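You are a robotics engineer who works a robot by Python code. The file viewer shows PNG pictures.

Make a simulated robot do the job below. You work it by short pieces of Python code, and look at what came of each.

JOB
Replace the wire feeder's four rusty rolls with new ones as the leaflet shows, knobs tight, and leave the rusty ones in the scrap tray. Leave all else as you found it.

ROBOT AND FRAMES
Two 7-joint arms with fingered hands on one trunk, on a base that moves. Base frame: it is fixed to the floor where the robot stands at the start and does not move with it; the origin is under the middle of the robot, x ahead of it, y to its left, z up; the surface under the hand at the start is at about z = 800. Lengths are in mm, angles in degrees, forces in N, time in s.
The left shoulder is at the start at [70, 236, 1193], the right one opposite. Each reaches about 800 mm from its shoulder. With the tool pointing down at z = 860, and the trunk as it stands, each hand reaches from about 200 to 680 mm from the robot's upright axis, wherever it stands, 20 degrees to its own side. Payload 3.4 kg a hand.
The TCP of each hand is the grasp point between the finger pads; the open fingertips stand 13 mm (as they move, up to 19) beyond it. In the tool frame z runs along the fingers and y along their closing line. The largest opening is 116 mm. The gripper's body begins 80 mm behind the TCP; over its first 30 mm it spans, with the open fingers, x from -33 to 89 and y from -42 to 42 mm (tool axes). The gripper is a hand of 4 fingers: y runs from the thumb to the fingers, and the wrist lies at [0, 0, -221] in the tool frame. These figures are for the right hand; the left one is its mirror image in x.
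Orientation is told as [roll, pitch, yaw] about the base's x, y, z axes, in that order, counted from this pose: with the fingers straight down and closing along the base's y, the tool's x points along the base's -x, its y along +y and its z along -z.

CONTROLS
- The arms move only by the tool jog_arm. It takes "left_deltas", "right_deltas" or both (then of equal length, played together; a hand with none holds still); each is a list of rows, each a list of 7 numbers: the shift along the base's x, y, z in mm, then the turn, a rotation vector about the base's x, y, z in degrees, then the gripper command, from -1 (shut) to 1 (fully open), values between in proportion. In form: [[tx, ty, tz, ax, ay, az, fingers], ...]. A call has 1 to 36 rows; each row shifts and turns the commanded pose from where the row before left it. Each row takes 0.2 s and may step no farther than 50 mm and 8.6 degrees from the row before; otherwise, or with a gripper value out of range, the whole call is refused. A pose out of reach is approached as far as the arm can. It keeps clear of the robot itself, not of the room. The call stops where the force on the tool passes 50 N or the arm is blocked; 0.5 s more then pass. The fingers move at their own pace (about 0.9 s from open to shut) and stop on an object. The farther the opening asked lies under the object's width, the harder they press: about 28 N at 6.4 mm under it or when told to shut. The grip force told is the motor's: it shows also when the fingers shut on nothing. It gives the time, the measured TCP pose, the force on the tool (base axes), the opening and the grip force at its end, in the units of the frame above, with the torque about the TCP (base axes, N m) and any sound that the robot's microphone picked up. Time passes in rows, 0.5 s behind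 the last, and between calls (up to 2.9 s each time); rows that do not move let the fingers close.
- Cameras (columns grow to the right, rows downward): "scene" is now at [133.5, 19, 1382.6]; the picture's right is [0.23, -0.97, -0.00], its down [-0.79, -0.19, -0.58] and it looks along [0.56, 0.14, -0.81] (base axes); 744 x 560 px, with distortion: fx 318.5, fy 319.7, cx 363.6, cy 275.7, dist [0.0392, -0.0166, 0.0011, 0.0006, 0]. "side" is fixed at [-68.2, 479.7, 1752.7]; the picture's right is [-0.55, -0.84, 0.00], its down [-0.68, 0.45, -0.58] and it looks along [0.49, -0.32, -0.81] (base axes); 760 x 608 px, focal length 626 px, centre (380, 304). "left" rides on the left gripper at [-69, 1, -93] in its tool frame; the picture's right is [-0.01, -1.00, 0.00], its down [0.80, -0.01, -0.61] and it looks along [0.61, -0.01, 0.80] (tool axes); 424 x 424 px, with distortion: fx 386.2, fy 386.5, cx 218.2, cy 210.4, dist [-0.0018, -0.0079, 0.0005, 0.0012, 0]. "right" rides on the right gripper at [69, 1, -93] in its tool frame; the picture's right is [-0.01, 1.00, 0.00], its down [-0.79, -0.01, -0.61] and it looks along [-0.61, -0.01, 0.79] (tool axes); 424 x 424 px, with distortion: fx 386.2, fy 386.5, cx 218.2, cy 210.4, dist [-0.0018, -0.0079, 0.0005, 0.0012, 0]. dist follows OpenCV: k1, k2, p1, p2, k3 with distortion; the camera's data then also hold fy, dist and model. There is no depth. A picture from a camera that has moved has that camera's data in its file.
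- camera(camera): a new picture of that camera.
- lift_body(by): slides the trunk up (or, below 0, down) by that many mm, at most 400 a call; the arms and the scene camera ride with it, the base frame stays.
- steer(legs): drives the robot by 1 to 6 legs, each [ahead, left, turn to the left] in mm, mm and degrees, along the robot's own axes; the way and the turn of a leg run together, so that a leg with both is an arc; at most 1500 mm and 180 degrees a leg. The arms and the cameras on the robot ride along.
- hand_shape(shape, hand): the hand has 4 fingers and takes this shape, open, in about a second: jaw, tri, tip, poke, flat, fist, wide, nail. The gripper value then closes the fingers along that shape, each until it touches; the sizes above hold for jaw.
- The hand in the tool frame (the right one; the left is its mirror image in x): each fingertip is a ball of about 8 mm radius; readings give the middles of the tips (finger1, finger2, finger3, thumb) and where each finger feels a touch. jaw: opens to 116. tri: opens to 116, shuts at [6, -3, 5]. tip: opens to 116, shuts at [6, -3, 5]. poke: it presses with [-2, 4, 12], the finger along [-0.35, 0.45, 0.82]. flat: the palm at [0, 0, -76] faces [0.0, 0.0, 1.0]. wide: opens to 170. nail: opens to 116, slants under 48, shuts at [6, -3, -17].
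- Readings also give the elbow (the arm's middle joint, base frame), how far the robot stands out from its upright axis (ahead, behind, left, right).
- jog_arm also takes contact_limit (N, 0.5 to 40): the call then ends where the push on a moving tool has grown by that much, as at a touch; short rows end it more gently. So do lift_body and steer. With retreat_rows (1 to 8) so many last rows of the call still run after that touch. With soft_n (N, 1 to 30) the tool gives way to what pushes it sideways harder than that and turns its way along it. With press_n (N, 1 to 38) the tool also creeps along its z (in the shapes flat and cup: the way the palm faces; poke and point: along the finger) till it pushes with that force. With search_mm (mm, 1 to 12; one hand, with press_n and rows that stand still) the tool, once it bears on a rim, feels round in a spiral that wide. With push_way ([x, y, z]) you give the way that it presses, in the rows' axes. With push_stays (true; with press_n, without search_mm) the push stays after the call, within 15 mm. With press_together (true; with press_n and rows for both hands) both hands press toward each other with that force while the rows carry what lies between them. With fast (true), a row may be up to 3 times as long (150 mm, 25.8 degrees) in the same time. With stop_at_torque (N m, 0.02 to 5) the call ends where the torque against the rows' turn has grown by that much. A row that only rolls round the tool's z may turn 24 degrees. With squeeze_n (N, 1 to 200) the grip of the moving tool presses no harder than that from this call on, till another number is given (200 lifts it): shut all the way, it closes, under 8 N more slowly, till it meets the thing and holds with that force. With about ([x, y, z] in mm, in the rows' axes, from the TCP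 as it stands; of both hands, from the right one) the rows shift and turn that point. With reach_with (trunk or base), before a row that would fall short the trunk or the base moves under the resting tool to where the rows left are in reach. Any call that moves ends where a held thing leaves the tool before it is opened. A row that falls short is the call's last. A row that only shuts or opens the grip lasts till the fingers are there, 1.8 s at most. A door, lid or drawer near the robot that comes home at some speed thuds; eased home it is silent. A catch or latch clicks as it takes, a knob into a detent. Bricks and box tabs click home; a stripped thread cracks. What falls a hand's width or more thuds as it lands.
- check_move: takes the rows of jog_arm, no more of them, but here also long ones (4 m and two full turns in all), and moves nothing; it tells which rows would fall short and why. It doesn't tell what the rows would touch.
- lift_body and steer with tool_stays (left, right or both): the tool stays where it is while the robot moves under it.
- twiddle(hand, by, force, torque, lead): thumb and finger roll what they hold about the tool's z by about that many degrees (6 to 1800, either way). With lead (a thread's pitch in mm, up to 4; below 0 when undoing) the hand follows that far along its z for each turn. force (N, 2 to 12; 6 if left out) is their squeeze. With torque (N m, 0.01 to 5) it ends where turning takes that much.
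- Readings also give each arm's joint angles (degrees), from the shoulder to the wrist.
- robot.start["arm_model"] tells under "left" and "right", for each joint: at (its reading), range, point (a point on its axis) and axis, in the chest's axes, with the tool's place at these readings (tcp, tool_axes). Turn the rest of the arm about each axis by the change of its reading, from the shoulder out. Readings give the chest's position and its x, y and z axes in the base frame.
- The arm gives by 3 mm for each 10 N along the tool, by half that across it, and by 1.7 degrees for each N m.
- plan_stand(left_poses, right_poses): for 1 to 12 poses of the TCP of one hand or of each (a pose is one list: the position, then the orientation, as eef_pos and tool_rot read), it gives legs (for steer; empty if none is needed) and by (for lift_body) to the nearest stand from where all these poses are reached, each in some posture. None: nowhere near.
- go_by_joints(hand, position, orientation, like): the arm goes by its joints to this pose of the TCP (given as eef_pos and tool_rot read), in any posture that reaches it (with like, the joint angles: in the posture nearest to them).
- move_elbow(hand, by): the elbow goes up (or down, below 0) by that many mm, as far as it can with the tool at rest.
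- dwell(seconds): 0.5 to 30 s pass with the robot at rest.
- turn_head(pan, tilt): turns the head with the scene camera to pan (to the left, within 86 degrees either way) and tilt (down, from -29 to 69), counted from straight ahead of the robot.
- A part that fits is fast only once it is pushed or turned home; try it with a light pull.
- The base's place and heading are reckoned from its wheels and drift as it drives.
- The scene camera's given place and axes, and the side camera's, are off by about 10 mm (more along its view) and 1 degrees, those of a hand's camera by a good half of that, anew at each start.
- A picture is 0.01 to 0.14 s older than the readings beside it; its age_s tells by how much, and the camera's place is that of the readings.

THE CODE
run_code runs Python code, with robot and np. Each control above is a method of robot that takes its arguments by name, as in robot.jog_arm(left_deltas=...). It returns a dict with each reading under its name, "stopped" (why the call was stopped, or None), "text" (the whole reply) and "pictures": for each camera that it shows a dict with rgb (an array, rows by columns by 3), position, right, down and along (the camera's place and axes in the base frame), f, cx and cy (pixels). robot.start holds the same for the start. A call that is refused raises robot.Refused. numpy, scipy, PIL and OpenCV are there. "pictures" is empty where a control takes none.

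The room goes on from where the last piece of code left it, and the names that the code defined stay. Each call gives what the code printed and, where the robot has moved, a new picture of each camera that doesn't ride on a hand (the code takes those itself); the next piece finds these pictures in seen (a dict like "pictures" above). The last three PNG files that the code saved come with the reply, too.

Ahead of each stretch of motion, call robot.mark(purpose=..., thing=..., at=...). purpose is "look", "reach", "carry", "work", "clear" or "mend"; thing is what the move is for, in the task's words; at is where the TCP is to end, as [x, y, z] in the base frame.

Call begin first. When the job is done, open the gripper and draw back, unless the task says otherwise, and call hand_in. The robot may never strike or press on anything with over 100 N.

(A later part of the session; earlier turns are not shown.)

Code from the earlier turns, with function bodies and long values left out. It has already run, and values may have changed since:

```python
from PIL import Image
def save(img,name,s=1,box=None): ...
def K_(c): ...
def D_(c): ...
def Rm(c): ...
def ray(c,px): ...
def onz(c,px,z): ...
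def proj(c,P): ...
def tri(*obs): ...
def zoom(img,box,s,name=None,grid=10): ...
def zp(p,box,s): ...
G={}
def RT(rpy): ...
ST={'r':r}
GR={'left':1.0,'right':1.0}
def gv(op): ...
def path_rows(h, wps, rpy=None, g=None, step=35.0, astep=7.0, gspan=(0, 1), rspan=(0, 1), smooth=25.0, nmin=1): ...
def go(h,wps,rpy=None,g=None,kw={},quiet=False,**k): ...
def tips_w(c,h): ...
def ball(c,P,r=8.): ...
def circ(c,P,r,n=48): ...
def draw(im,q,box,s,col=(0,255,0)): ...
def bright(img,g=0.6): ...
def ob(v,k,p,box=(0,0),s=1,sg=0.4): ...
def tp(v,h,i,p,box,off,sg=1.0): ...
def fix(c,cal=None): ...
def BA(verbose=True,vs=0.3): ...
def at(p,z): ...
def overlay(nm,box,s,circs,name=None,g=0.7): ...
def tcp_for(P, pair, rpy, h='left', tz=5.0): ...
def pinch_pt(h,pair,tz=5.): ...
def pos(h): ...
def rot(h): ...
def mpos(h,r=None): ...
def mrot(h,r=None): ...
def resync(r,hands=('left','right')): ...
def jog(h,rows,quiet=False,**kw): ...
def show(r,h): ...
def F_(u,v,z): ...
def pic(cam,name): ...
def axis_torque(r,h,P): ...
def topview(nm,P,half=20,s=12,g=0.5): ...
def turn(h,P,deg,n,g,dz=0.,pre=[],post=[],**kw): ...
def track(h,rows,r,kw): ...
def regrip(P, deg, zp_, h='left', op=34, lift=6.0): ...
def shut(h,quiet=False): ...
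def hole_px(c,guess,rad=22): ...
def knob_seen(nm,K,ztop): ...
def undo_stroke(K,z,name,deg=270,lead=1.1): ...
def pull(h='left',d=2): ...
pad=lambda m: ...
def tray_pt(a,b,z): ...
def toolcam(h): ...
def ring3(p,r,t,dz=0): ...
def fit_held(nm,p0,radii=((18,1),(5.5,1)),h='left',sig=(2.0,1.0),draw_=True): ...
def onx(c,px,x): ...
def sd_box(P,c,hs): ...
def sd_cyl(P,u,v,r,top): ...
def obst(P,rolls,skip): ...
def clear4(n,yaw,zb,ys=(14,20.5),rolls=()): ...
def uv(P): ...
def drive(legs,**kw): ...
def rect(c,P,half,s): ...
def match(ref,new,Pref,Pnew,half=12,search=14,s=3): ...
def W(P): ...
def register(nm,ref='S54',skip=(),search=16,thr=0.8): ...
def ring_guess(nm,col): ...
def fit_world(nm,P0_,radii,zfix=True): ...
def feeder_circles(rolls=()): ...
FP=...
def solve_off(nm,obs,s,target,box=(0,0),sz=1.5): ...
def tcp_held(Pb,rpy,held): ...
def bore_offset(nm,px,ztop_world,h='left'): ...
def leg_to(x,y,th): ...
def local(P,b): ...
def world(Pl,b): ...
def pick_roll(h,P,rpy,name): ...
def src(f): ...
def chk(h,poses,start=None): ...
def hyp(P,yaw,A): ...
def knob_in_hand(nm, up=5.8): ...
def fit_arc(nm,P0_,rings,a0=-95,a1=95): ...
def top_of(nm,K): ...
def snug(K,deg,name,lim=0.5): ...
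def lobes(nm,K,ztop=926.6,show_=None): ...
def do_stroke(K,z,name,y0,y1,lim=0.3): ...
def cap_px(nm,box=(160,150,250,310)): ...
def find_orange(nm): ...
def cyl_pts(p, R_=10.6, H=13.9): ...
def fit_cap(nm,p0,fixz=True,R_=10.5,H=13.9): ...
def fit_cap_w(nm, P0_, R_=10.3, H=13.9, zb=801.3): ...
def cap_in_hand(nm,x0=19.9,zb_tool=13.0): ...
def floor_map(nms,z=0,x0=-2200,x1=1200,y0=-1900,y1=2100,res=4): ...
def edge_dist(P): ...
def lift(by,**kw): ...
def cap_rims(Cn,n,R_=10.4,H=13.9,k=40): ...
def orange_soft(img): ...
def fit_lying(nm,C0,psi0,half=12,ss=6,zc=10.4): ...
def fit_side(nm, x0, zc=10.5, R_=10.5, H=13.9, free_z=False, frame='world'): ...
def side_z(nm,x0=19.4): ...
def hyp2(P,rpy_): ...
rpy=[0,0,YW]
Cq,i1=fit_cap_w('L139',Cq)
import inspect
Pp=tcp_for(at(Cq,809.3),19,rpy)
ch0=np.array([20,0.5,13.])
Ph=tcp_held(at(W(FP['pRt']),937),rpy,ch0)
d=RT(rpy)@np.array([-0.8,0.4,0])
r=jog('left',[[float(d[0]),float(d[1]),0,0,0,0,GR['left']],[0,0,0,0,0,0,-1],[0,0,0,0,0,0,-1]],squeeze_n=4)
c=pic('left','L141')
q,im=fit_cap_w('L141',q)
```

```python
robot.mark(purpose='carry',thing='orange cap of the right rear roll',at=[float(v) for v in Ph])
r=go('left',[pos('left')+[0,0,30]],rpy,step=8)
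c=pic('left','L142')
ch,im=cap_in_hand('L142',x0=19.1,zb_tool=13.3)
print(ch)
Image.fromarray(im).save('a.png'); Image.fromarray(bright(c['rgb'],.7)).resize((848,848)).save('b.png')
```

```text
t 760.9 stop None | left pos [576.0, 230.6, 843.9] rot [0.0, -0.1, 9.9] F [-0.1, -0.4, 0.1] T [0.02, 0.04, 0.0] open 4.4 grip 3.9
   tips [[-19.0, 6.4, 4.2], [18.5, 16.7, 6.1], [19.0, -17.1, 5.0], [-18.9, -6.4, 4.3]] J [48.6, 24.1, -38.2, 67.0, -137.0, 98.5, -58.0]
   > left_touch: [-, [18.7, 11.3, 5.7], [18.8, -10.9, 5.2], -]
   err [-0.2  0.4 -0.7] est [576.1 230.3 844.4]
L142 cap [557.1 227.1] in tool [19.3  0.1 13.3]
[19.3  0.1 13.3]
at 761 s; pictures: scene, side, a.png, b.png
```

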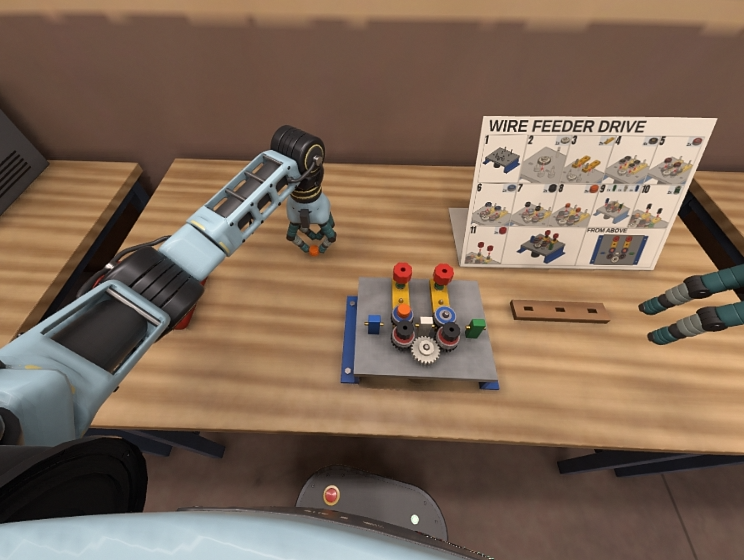

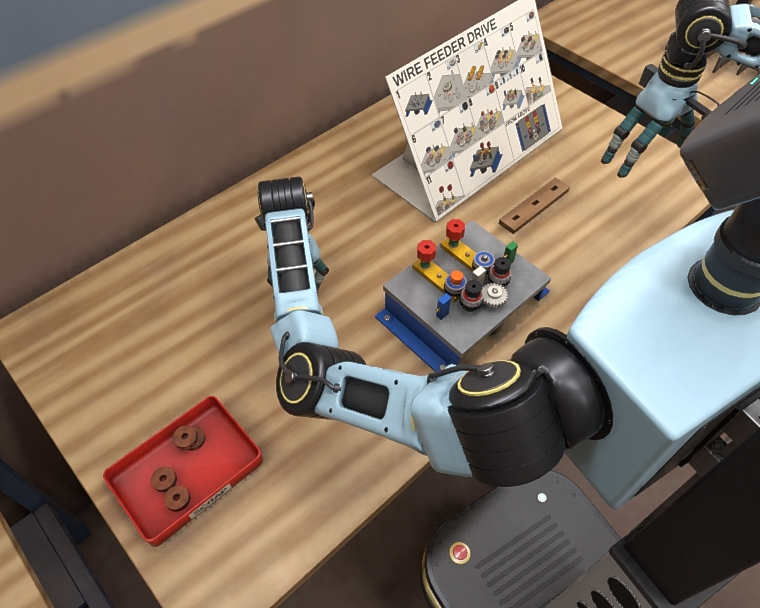

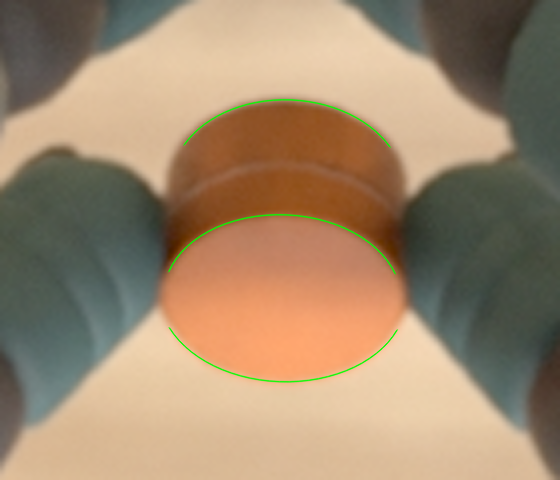

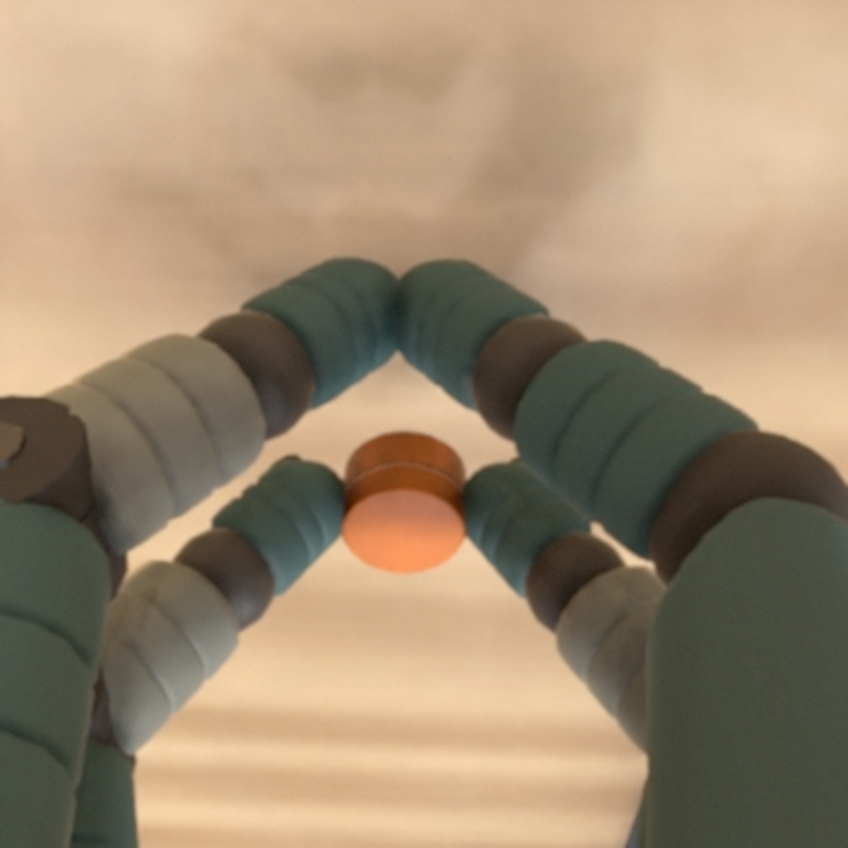

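```python
Ph=tcp_held(at(W(FP['pRt']),937),rpy,ch)
robot.mark(purpose='carry',thing='orange cap of the right rear roll',at=[float(v) for v in Ph])
r=go('left',[[545,185,972],at(Ph+[0,0,0],975),Ph],rpy,step=22,smooth=40)
c=pic('left','L143')
ch2,im=cap_in_hand('L143',x0=ch[0],zb_tool=13.3)
Image.fromarray(im).save('a.png')
overlay('L143',(80,0,340,340),4,[(W(FP['pRt']),4,(0,255,0)),(W(at(G['orL'],918.4)),10,(0,255,0)),(W(G['bkR']),12,(0,255,255))],'b.png')
Image.fromarray(bright(c['rgb'],.7)).resize((848,848)).save('c.png')
```

```text
t 766.4 stop None | left pos [436.1, -53.7, 951.9] rot [0.0, -0.1, 9.9] F [0.4, -0.8, 0.7] T [0.0, -0.01, 0.01] open 4.3 grip 3.9
   tips [[-19.0, 6.4, 4.2], [18.5, 16.7, 6.1], [19.0, -17.1, 5.0], [-18.9, -6.4, 4.3]] J [76.4, 7.4, -79.3, 87.1, -104.2, 98.0, -2.0]
   > left_touch: [-, [19.0, 11.0, 4.8], [19.0, -10.5, 4.3], -]
   err [ 0.  -0.7  1.6] est [436.1 -53.2 950.7]
L143 cap [417.1 -56.5] in tool [19.3 -0.  13.3]
at 766 s; pictures: scene, side, a.png, b.png, c.png
```

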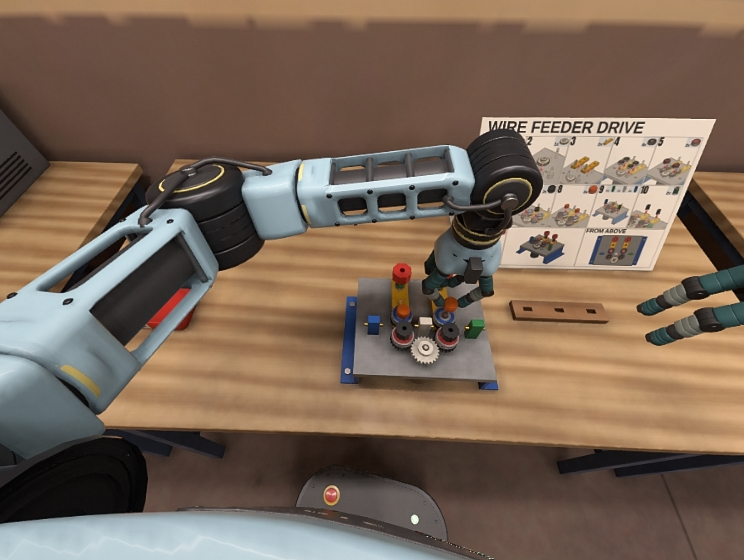

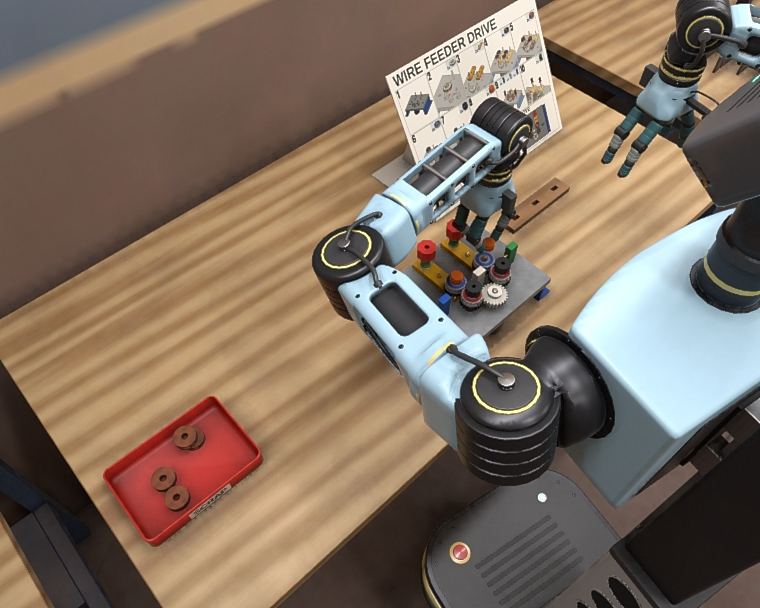

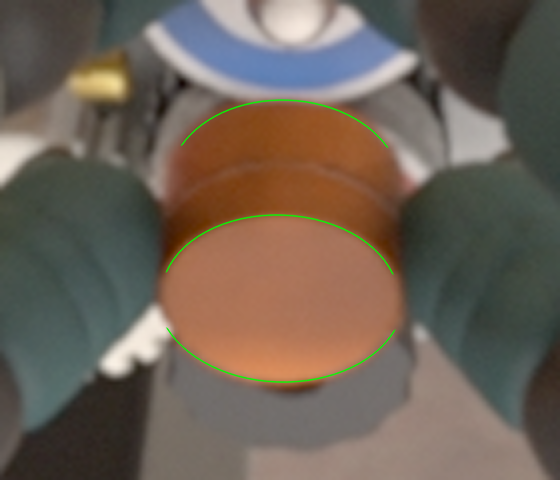

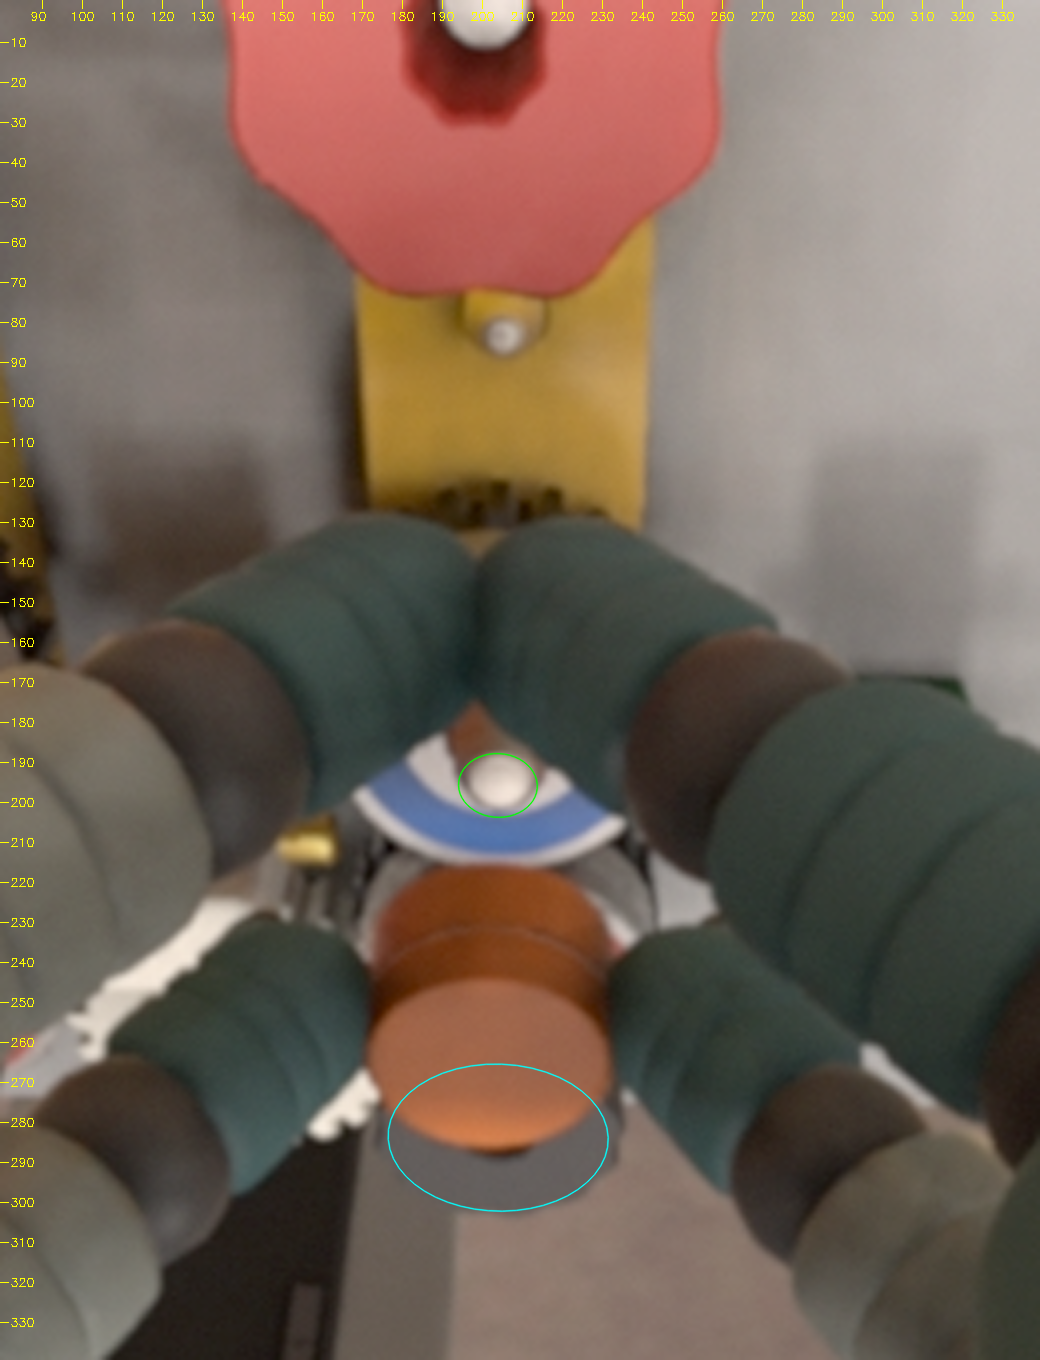

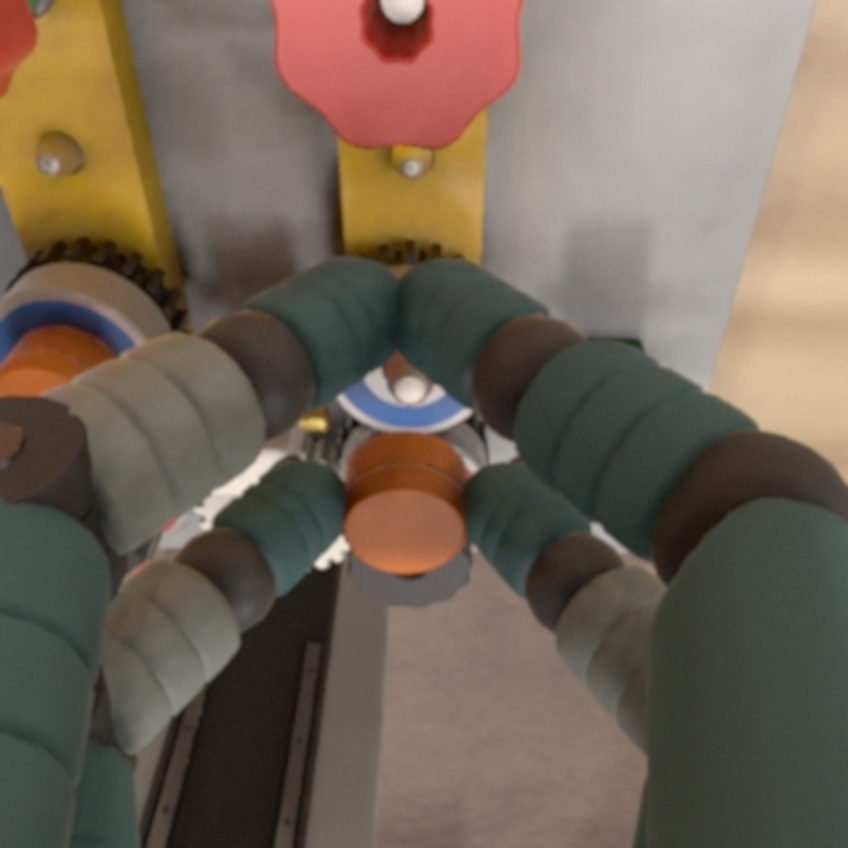

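```python
Pt=solve_off('L143',{'pRt':(500,783)},4,FP['pRt'],box=(80,0),sz=0.5)
ch=ch2.copy()
P1=tcp_held(at(Pt,914.5),rpy,ch)
print(P1)
robot.mark(purpose='carry',thing='orange cap of the right rear roll',at=[float(P1[0]),float(P1[1]),917.9])
rows=path_rows('left',[at(P1,940),P1],rpy,step=6,smooth=5)+[[0,0,-1.1,0,0,0,-1]]*9
r=jog('left',rows,contact_limit=2.5)
c=pic('left','L144')
ch3,im=cap_in_hand('L144',x0=ch[0],zb_tool=13.3)
Image.fromarray(im).save('a.png')
Image.fromarray(bright(c['rgb'],.7)).resize((848,848)).save('c.png')
```

```text
fit [0.39, -0.14, -0.0, -0.0, -0.0, 0.0] {'pRt': [-0.0, 0.0]}
target [417.4 -56.4 912.5] shift [ 0.4 -0.1 -0. ]
[436.5 -53.  927.8]
t 769.9 stop stopped in row 14 (left hand): the force on the tool changed by as much as was asked; the commanded pose now lies on the row's line, as far along as the tool got | left pos [436.9, -54.0, 919.9] rot [0.0, 0.0, 9.9] F [1.0, 0.5, 0.0] T [0.0, -0.01, 0.0] open 4.3 grip 4.3
   tips [[-19.0, 6.4, 4.2], [18.5, 16.7, 6.1], [19.0, -17.1, 5.0], [-18.9, -6.4, 4.3]] J [73.9, 7.5, -81.8, 86.1, -106.6, 94.7, -2.6]
   > left_touch: [-, [18.8, 11.3, 5.3], [18.4, -10.7, 5.4], -]
   > heard: snap
   > stopped in row 14 (left hand): the force on the tool changed by as much as was asked; the commanded pose now lies on the row's line, as far along as the tool got
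   err [ 0.4 -1.   2. ] est [436.6 -53.3 919.9]
L144 cap [418.6 -56.2] in tool [18.3  0.2 13.3]
at 770 s; pictures: scene, side, a.png, c.png
```

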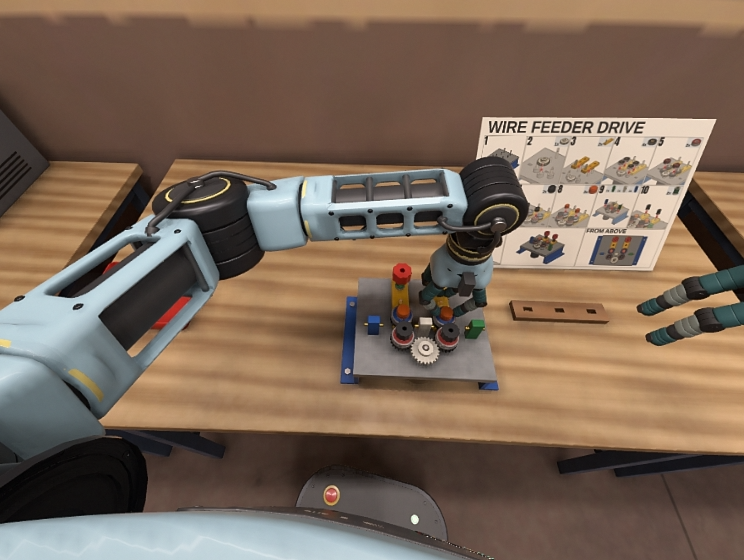

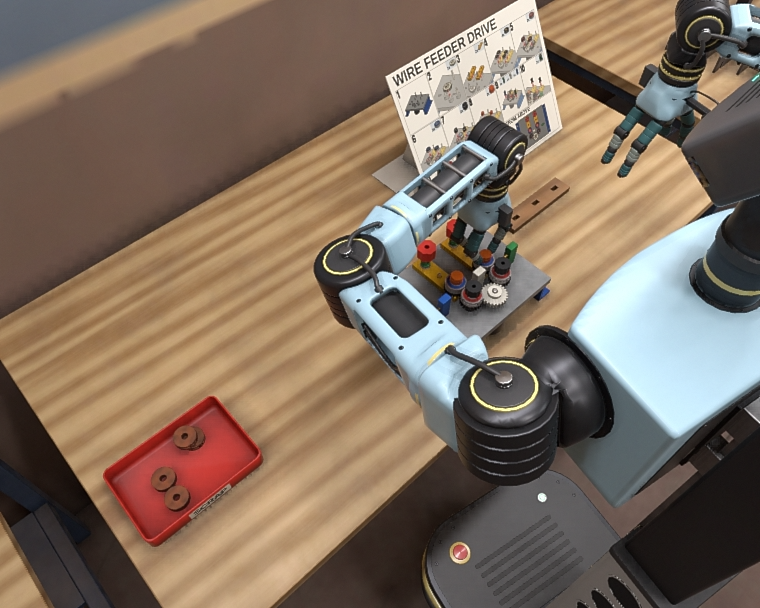

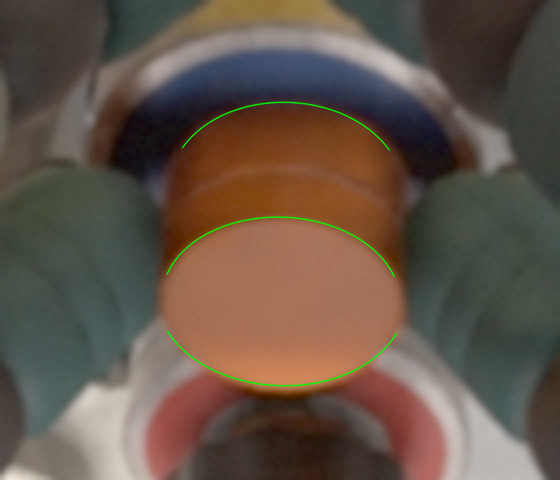

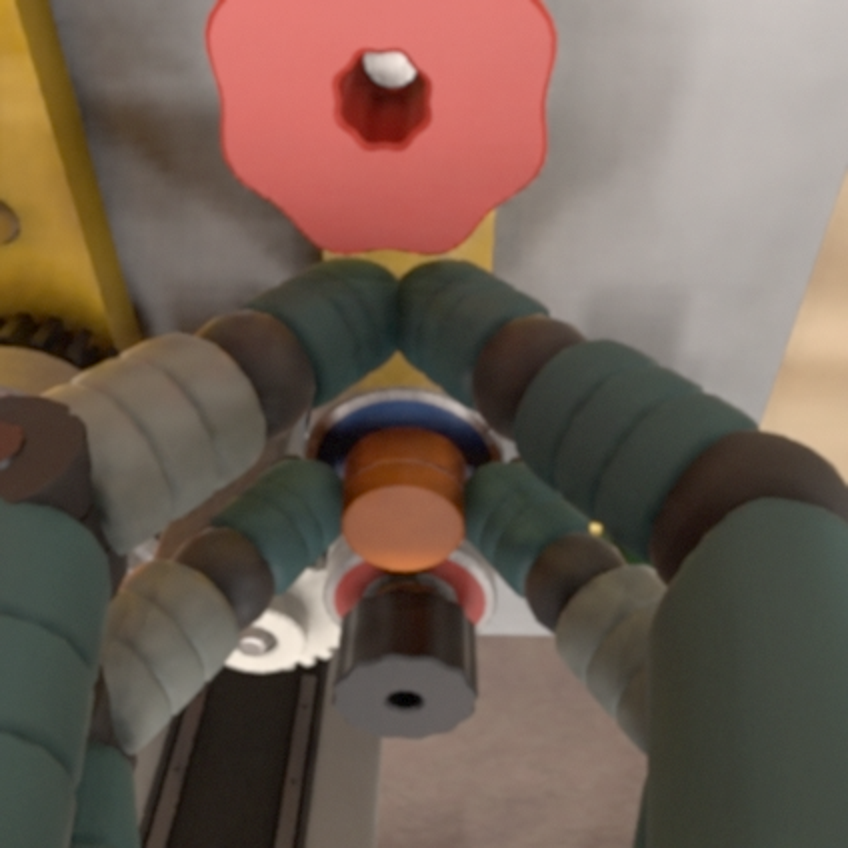

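```python
robot.mark(purpose='work',thing='orange cap of the right rear roll',at=[436.6,-53.3,918.5])
r=jog('left',[[0,0,0,0,0,0,-1]]*2+[[0,0,-0.8,0,0,0,-1]]*8,squeeze_n=200,contact_limit=14)
c=pic('left','L145')
im=overlay('L145',(130,180,280,330),5,[(at(Pt,918.4),10,(0,255,0)),(at(Pt,904.6),10.3,(0,255,255))],'a.png')
Image.fromarray(bright(c['rgb'],.7)).resize((848,848)).save('c.png')
```

```text
t 772.1 stop None | left pos [437.6, -51.8, 917.0] rot [-0.1, 0.1, 9.9] F [3.3, 0.6, 10.4] T [-0.04, 0.23, 0.0] open 5.5 grip 28.2
   tips [[-18.8, 4.5, 4.5], [18.3, 14.6, 4.2], [18.9, -15.1, 3.9], [-18.0, -3.6, 3.4]] J [73.7, 7.6, -81.9, 85.8, -106.6, 94.4, -3.0]
   > left_touch: [-, [18.4, 11.2, 3.6], [18.4, -10.7, 4.1], -]
   err [1.  1.5 3.5] est [436.6 -53.3 913.5]
at 772 s; pictures: scene, side, a.png, c.png
```

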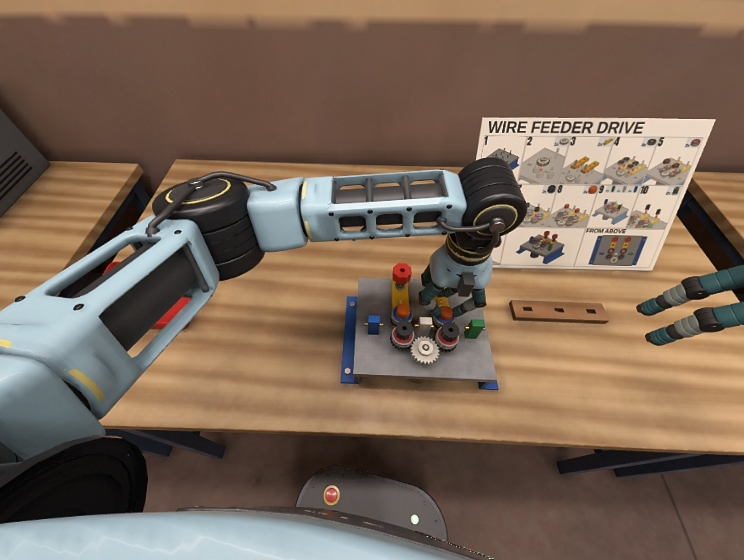

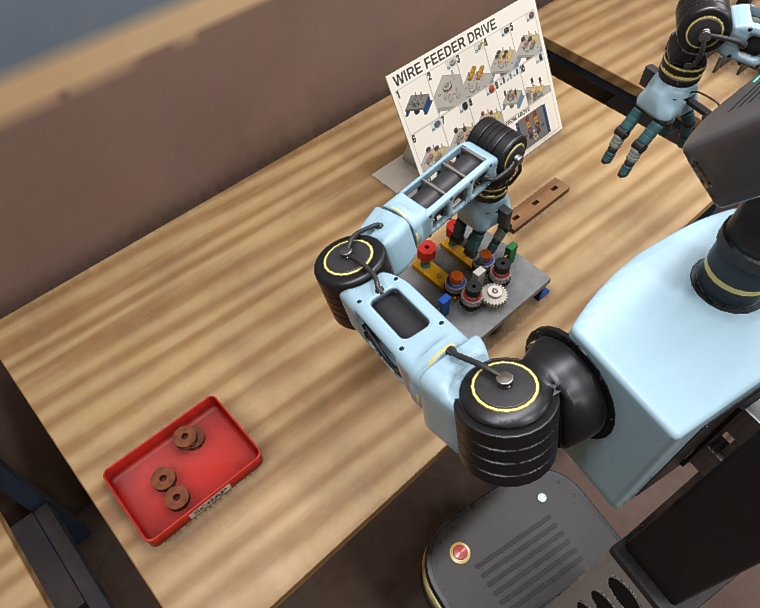

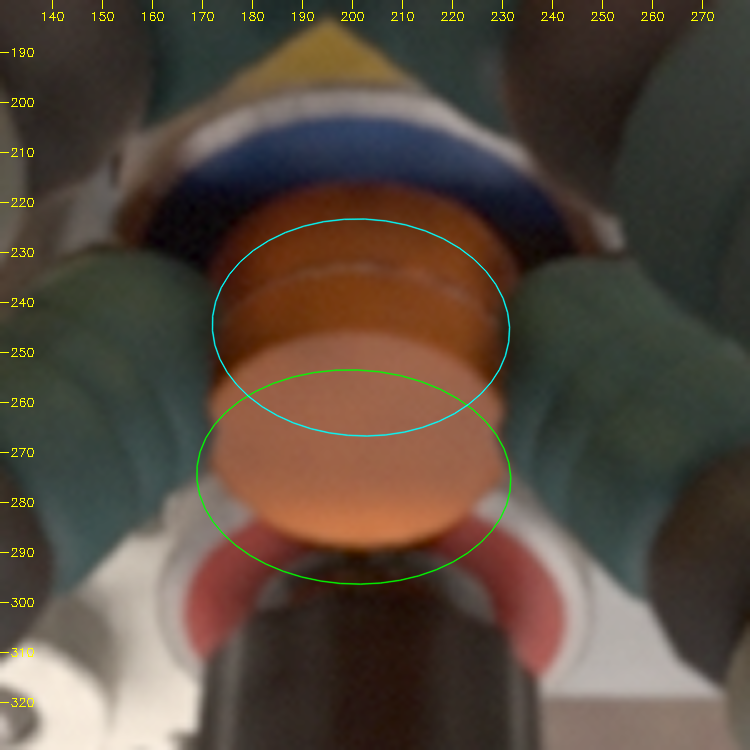

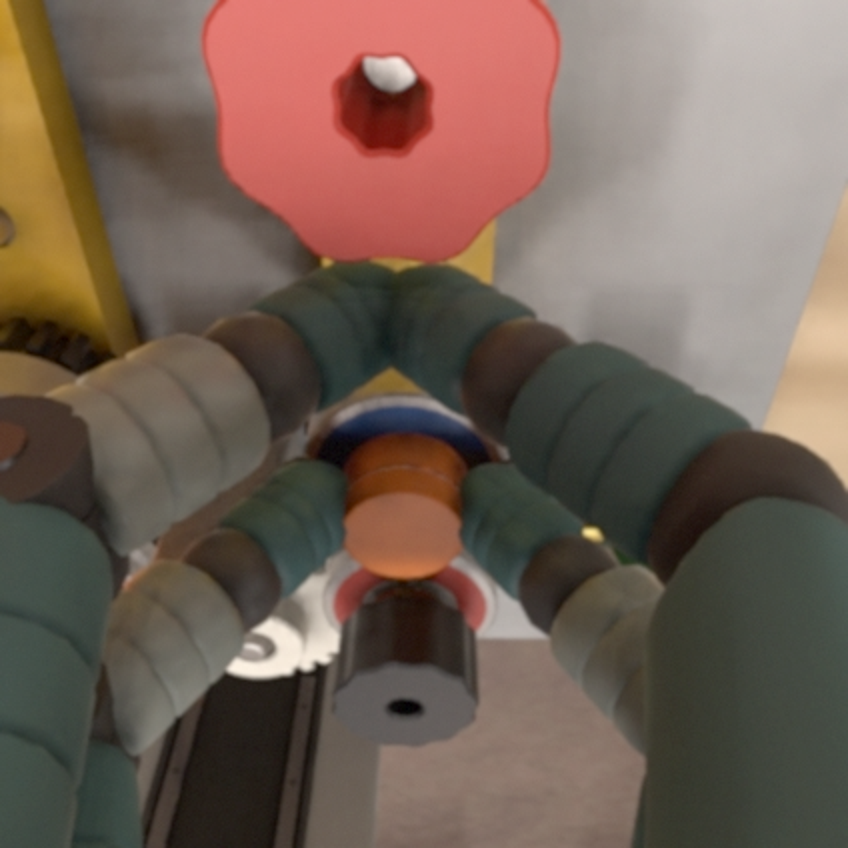

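```python
robot.mark(purpose='work',thing='orange cap of the right rear roll',at=[436.6,-53.3,920.5])
r=jog('left',[[0,0,1.5,0,0,0,-1]]*3+[[0,0,0.7,0,0,0,-1]]*4+[[0,0,0,0,0,0,-1]]*3)
print(r['left_mean force'])
c=pic('left','L146')
Image.fromarray(bright(c['rgb'],.7)).resize((848,848)).save('c.png')
```

```text
t 774.2 stop None | left pos [436.6, -52.6, 919.3] rot [0.0, -0.1, 9.9] F [1.1, -3.6, -5.1] T [0.0, -0.03, 0.02] open 5.4 grip 28.1
   tips [[-18.8, 4.5, 4.5], [18.3, 14.6, 4.2], [19.2, -16.2, 4.5], [-18.0, -3.6, 3.4]] J [73.9, 7.8, -81.9, 86.5, -106.6, 94.6, -2.5]
   > left_mean force: [0.82, -1.96, -3.8]
   > left_touch: [-, [18.9, 11.3, 3.5], [18.9, -10.9, 3.6], -]
   > right_mean force: [-0.32, -0.08, -0.03]
   err [ 0.   0.7 -1.5] est [436.6 -53.3 920.8]
[0.82, -1.96, -3.8]
at 774 s; pictures: scene, side, c.png
```

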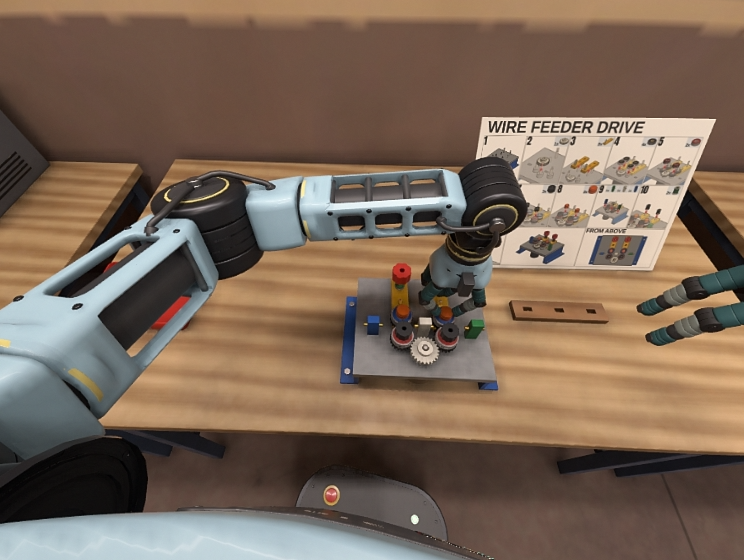

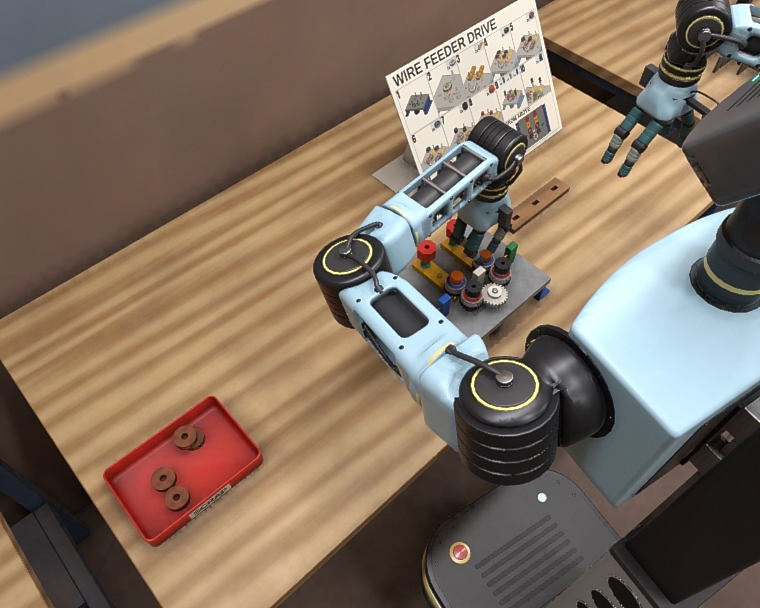

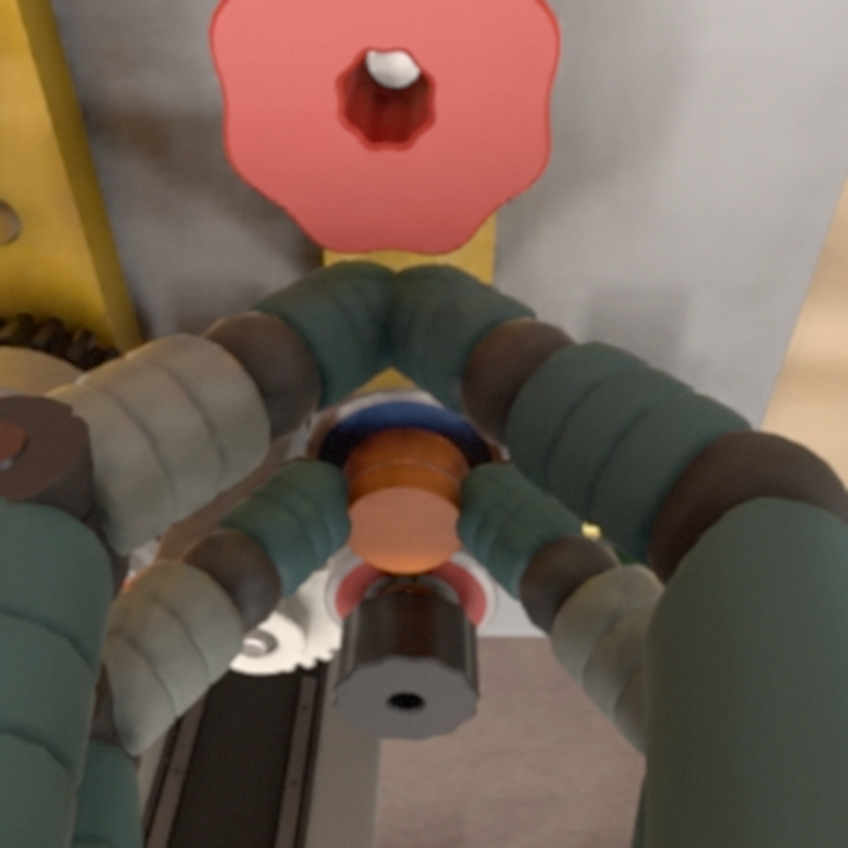

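```python
robot.mark(purpose='clear',thing='orange cap of the right rear roll',at=[436.6,-53.3,985.])
rows=[[0,0,-1.3,0,0,0,-1],[0,0,0,0,0,0,gv(28)],[0,0,0,0,0,0,gv(28)]]+[[0,0,dz,0,0,0,gv(g_)] for dz,g_ in ((4,28),(8,28),(12,28),(14,36),(14,46),(9,56),(4,60))]
r=jog('left',rows)
c=pic('left','L147')
cs=[(W(at(G['orR'],918.4)),10,(0,255,0)),(W(at(G['orL'],918.4)),10,(0,255,0)),(W(G['bkR']),12,(0,255,255)),(W(G['bkL']),12,(0,255,255))]
overlay('L147',(0,40,330,300),4,cs,'a.png')
Image.fromarray(bright(c['rgb'],.7)).resize((848,848)).save('c.png')
```

```text
t 777.2 stop None | left pos [436.5, -52.5, 983.7] rot [0.0, -0.1, 9.9] F [-0.2, -0.2, -0.4] T [-0.01, 0.01, 0.01] open 59.2 grip 0.0
   tips [[-19.2, 38.1, 4.9], [19.1, 37.5, 3.4], [19.0, -37.8, 4.1], [-19.6, -38.1, 4.8]] J [79.7, 7.1, -77.1, 87.4, -101.1, 100.9, -1.4]
   err [-0.1  0.8 -0.8] est [436.6 -53.1 984.3]
at 777 s; pictures: scene, side, a.png, c.png
```

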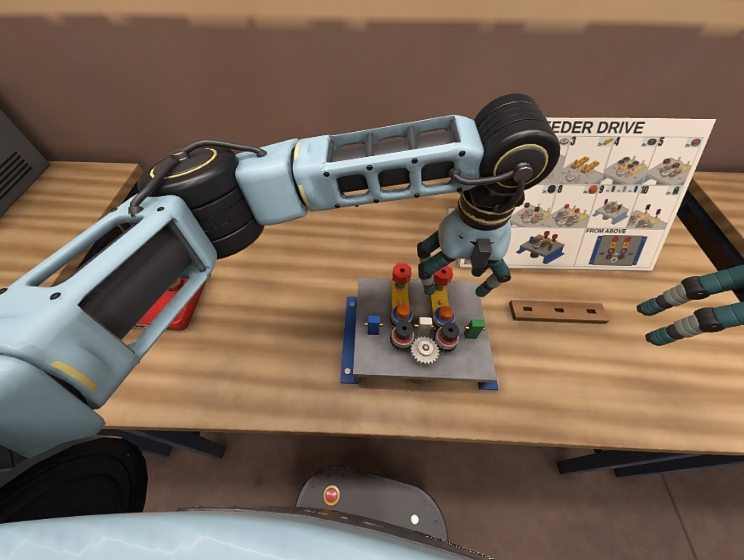

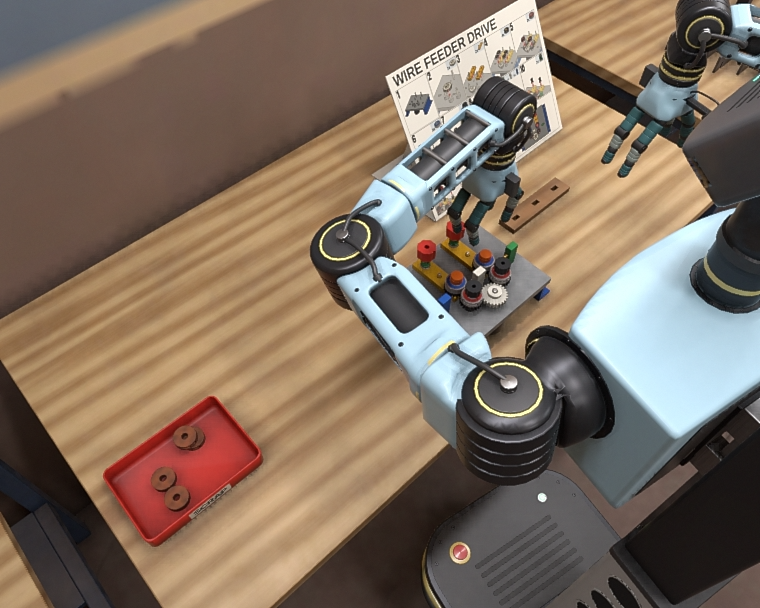

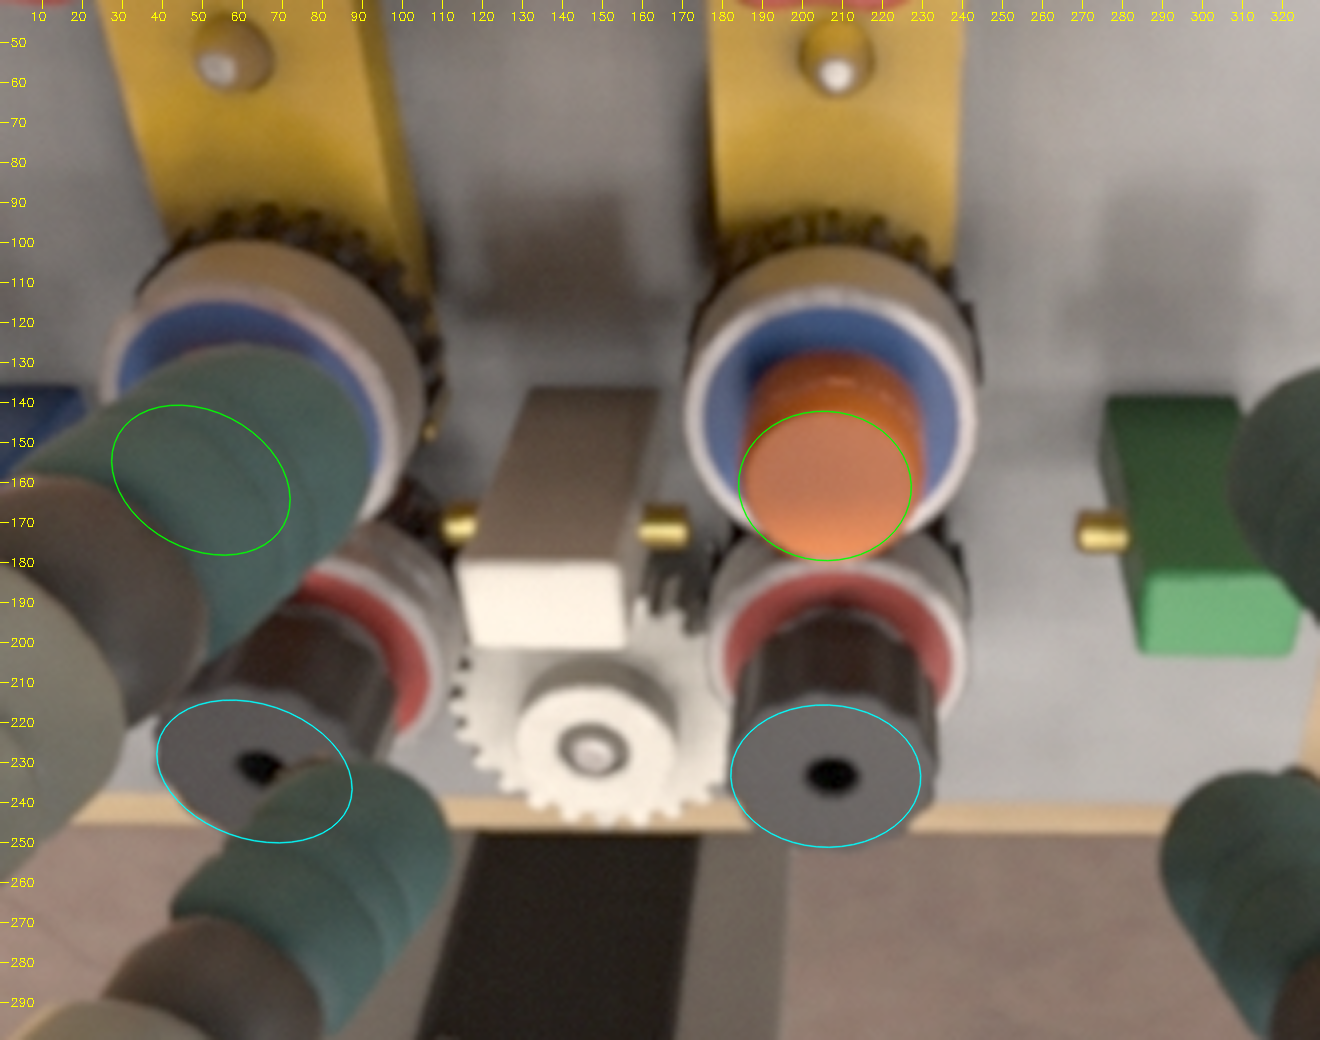

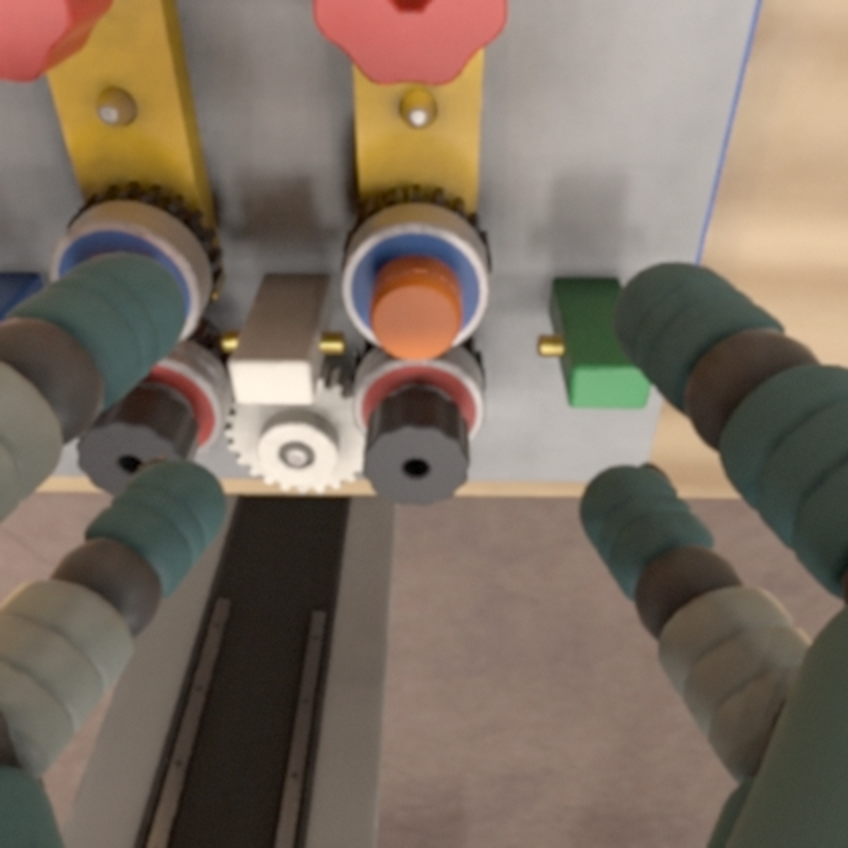

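```python
Pe=np.array([370,290,1050.])
robot.mark(purpose='clear',thing='wire feeder',at=[float(v) for v in Pe])
r=go('left',[[425,-20,1030],Pe],[0,0,0],g=1.0,step=32,smooth=40,gspan=(0,0.5))
cS=pic('scene','S148'); cD=pic('side','D148')
a=zoom(cS['rgb'],(330,250,520,400),5,grid=0)
s0=robot.start['pictures']['scene']['rgb']; d0=robot.start['pictures']['side']['rgb']
Image.fromarray(np.hstack([zoom(d0,(365,205,565,385),4,grid=0),zoom(cD['rgb'],(365,205,565,385),4,grid=0)])).save('a.png')
Image.fromarray(np.hstack([d0,cD['rgb']])).save('b.png')
Image.fromarray(np.hstack([s0,cS['rgb']])).save('c.png')
```

```text
t 781.3 stop None | left pos [370.0, 291.5, 1050.7] rot [0.2, -0.1, -0.1] F [1.2, -0.2, 0.4] T [0.03, 0.03, -0.02] open 116.0 grip 0.0
   tips [[-20.2, 66.4, 4.9], [19.8, 66.2, 4.2], [18.5, -66.1, 5.0], [-18.7, -65.4, 6.0]] J [83.6, 79.5, -68.0, 127.7, -81.4, 103.2, -40.3]
   err [0.  1.5 0.7] est [ 370.   290.4 1050.2]
at 781 s; pictures: scene, side, a.png, b.png, c.png
```

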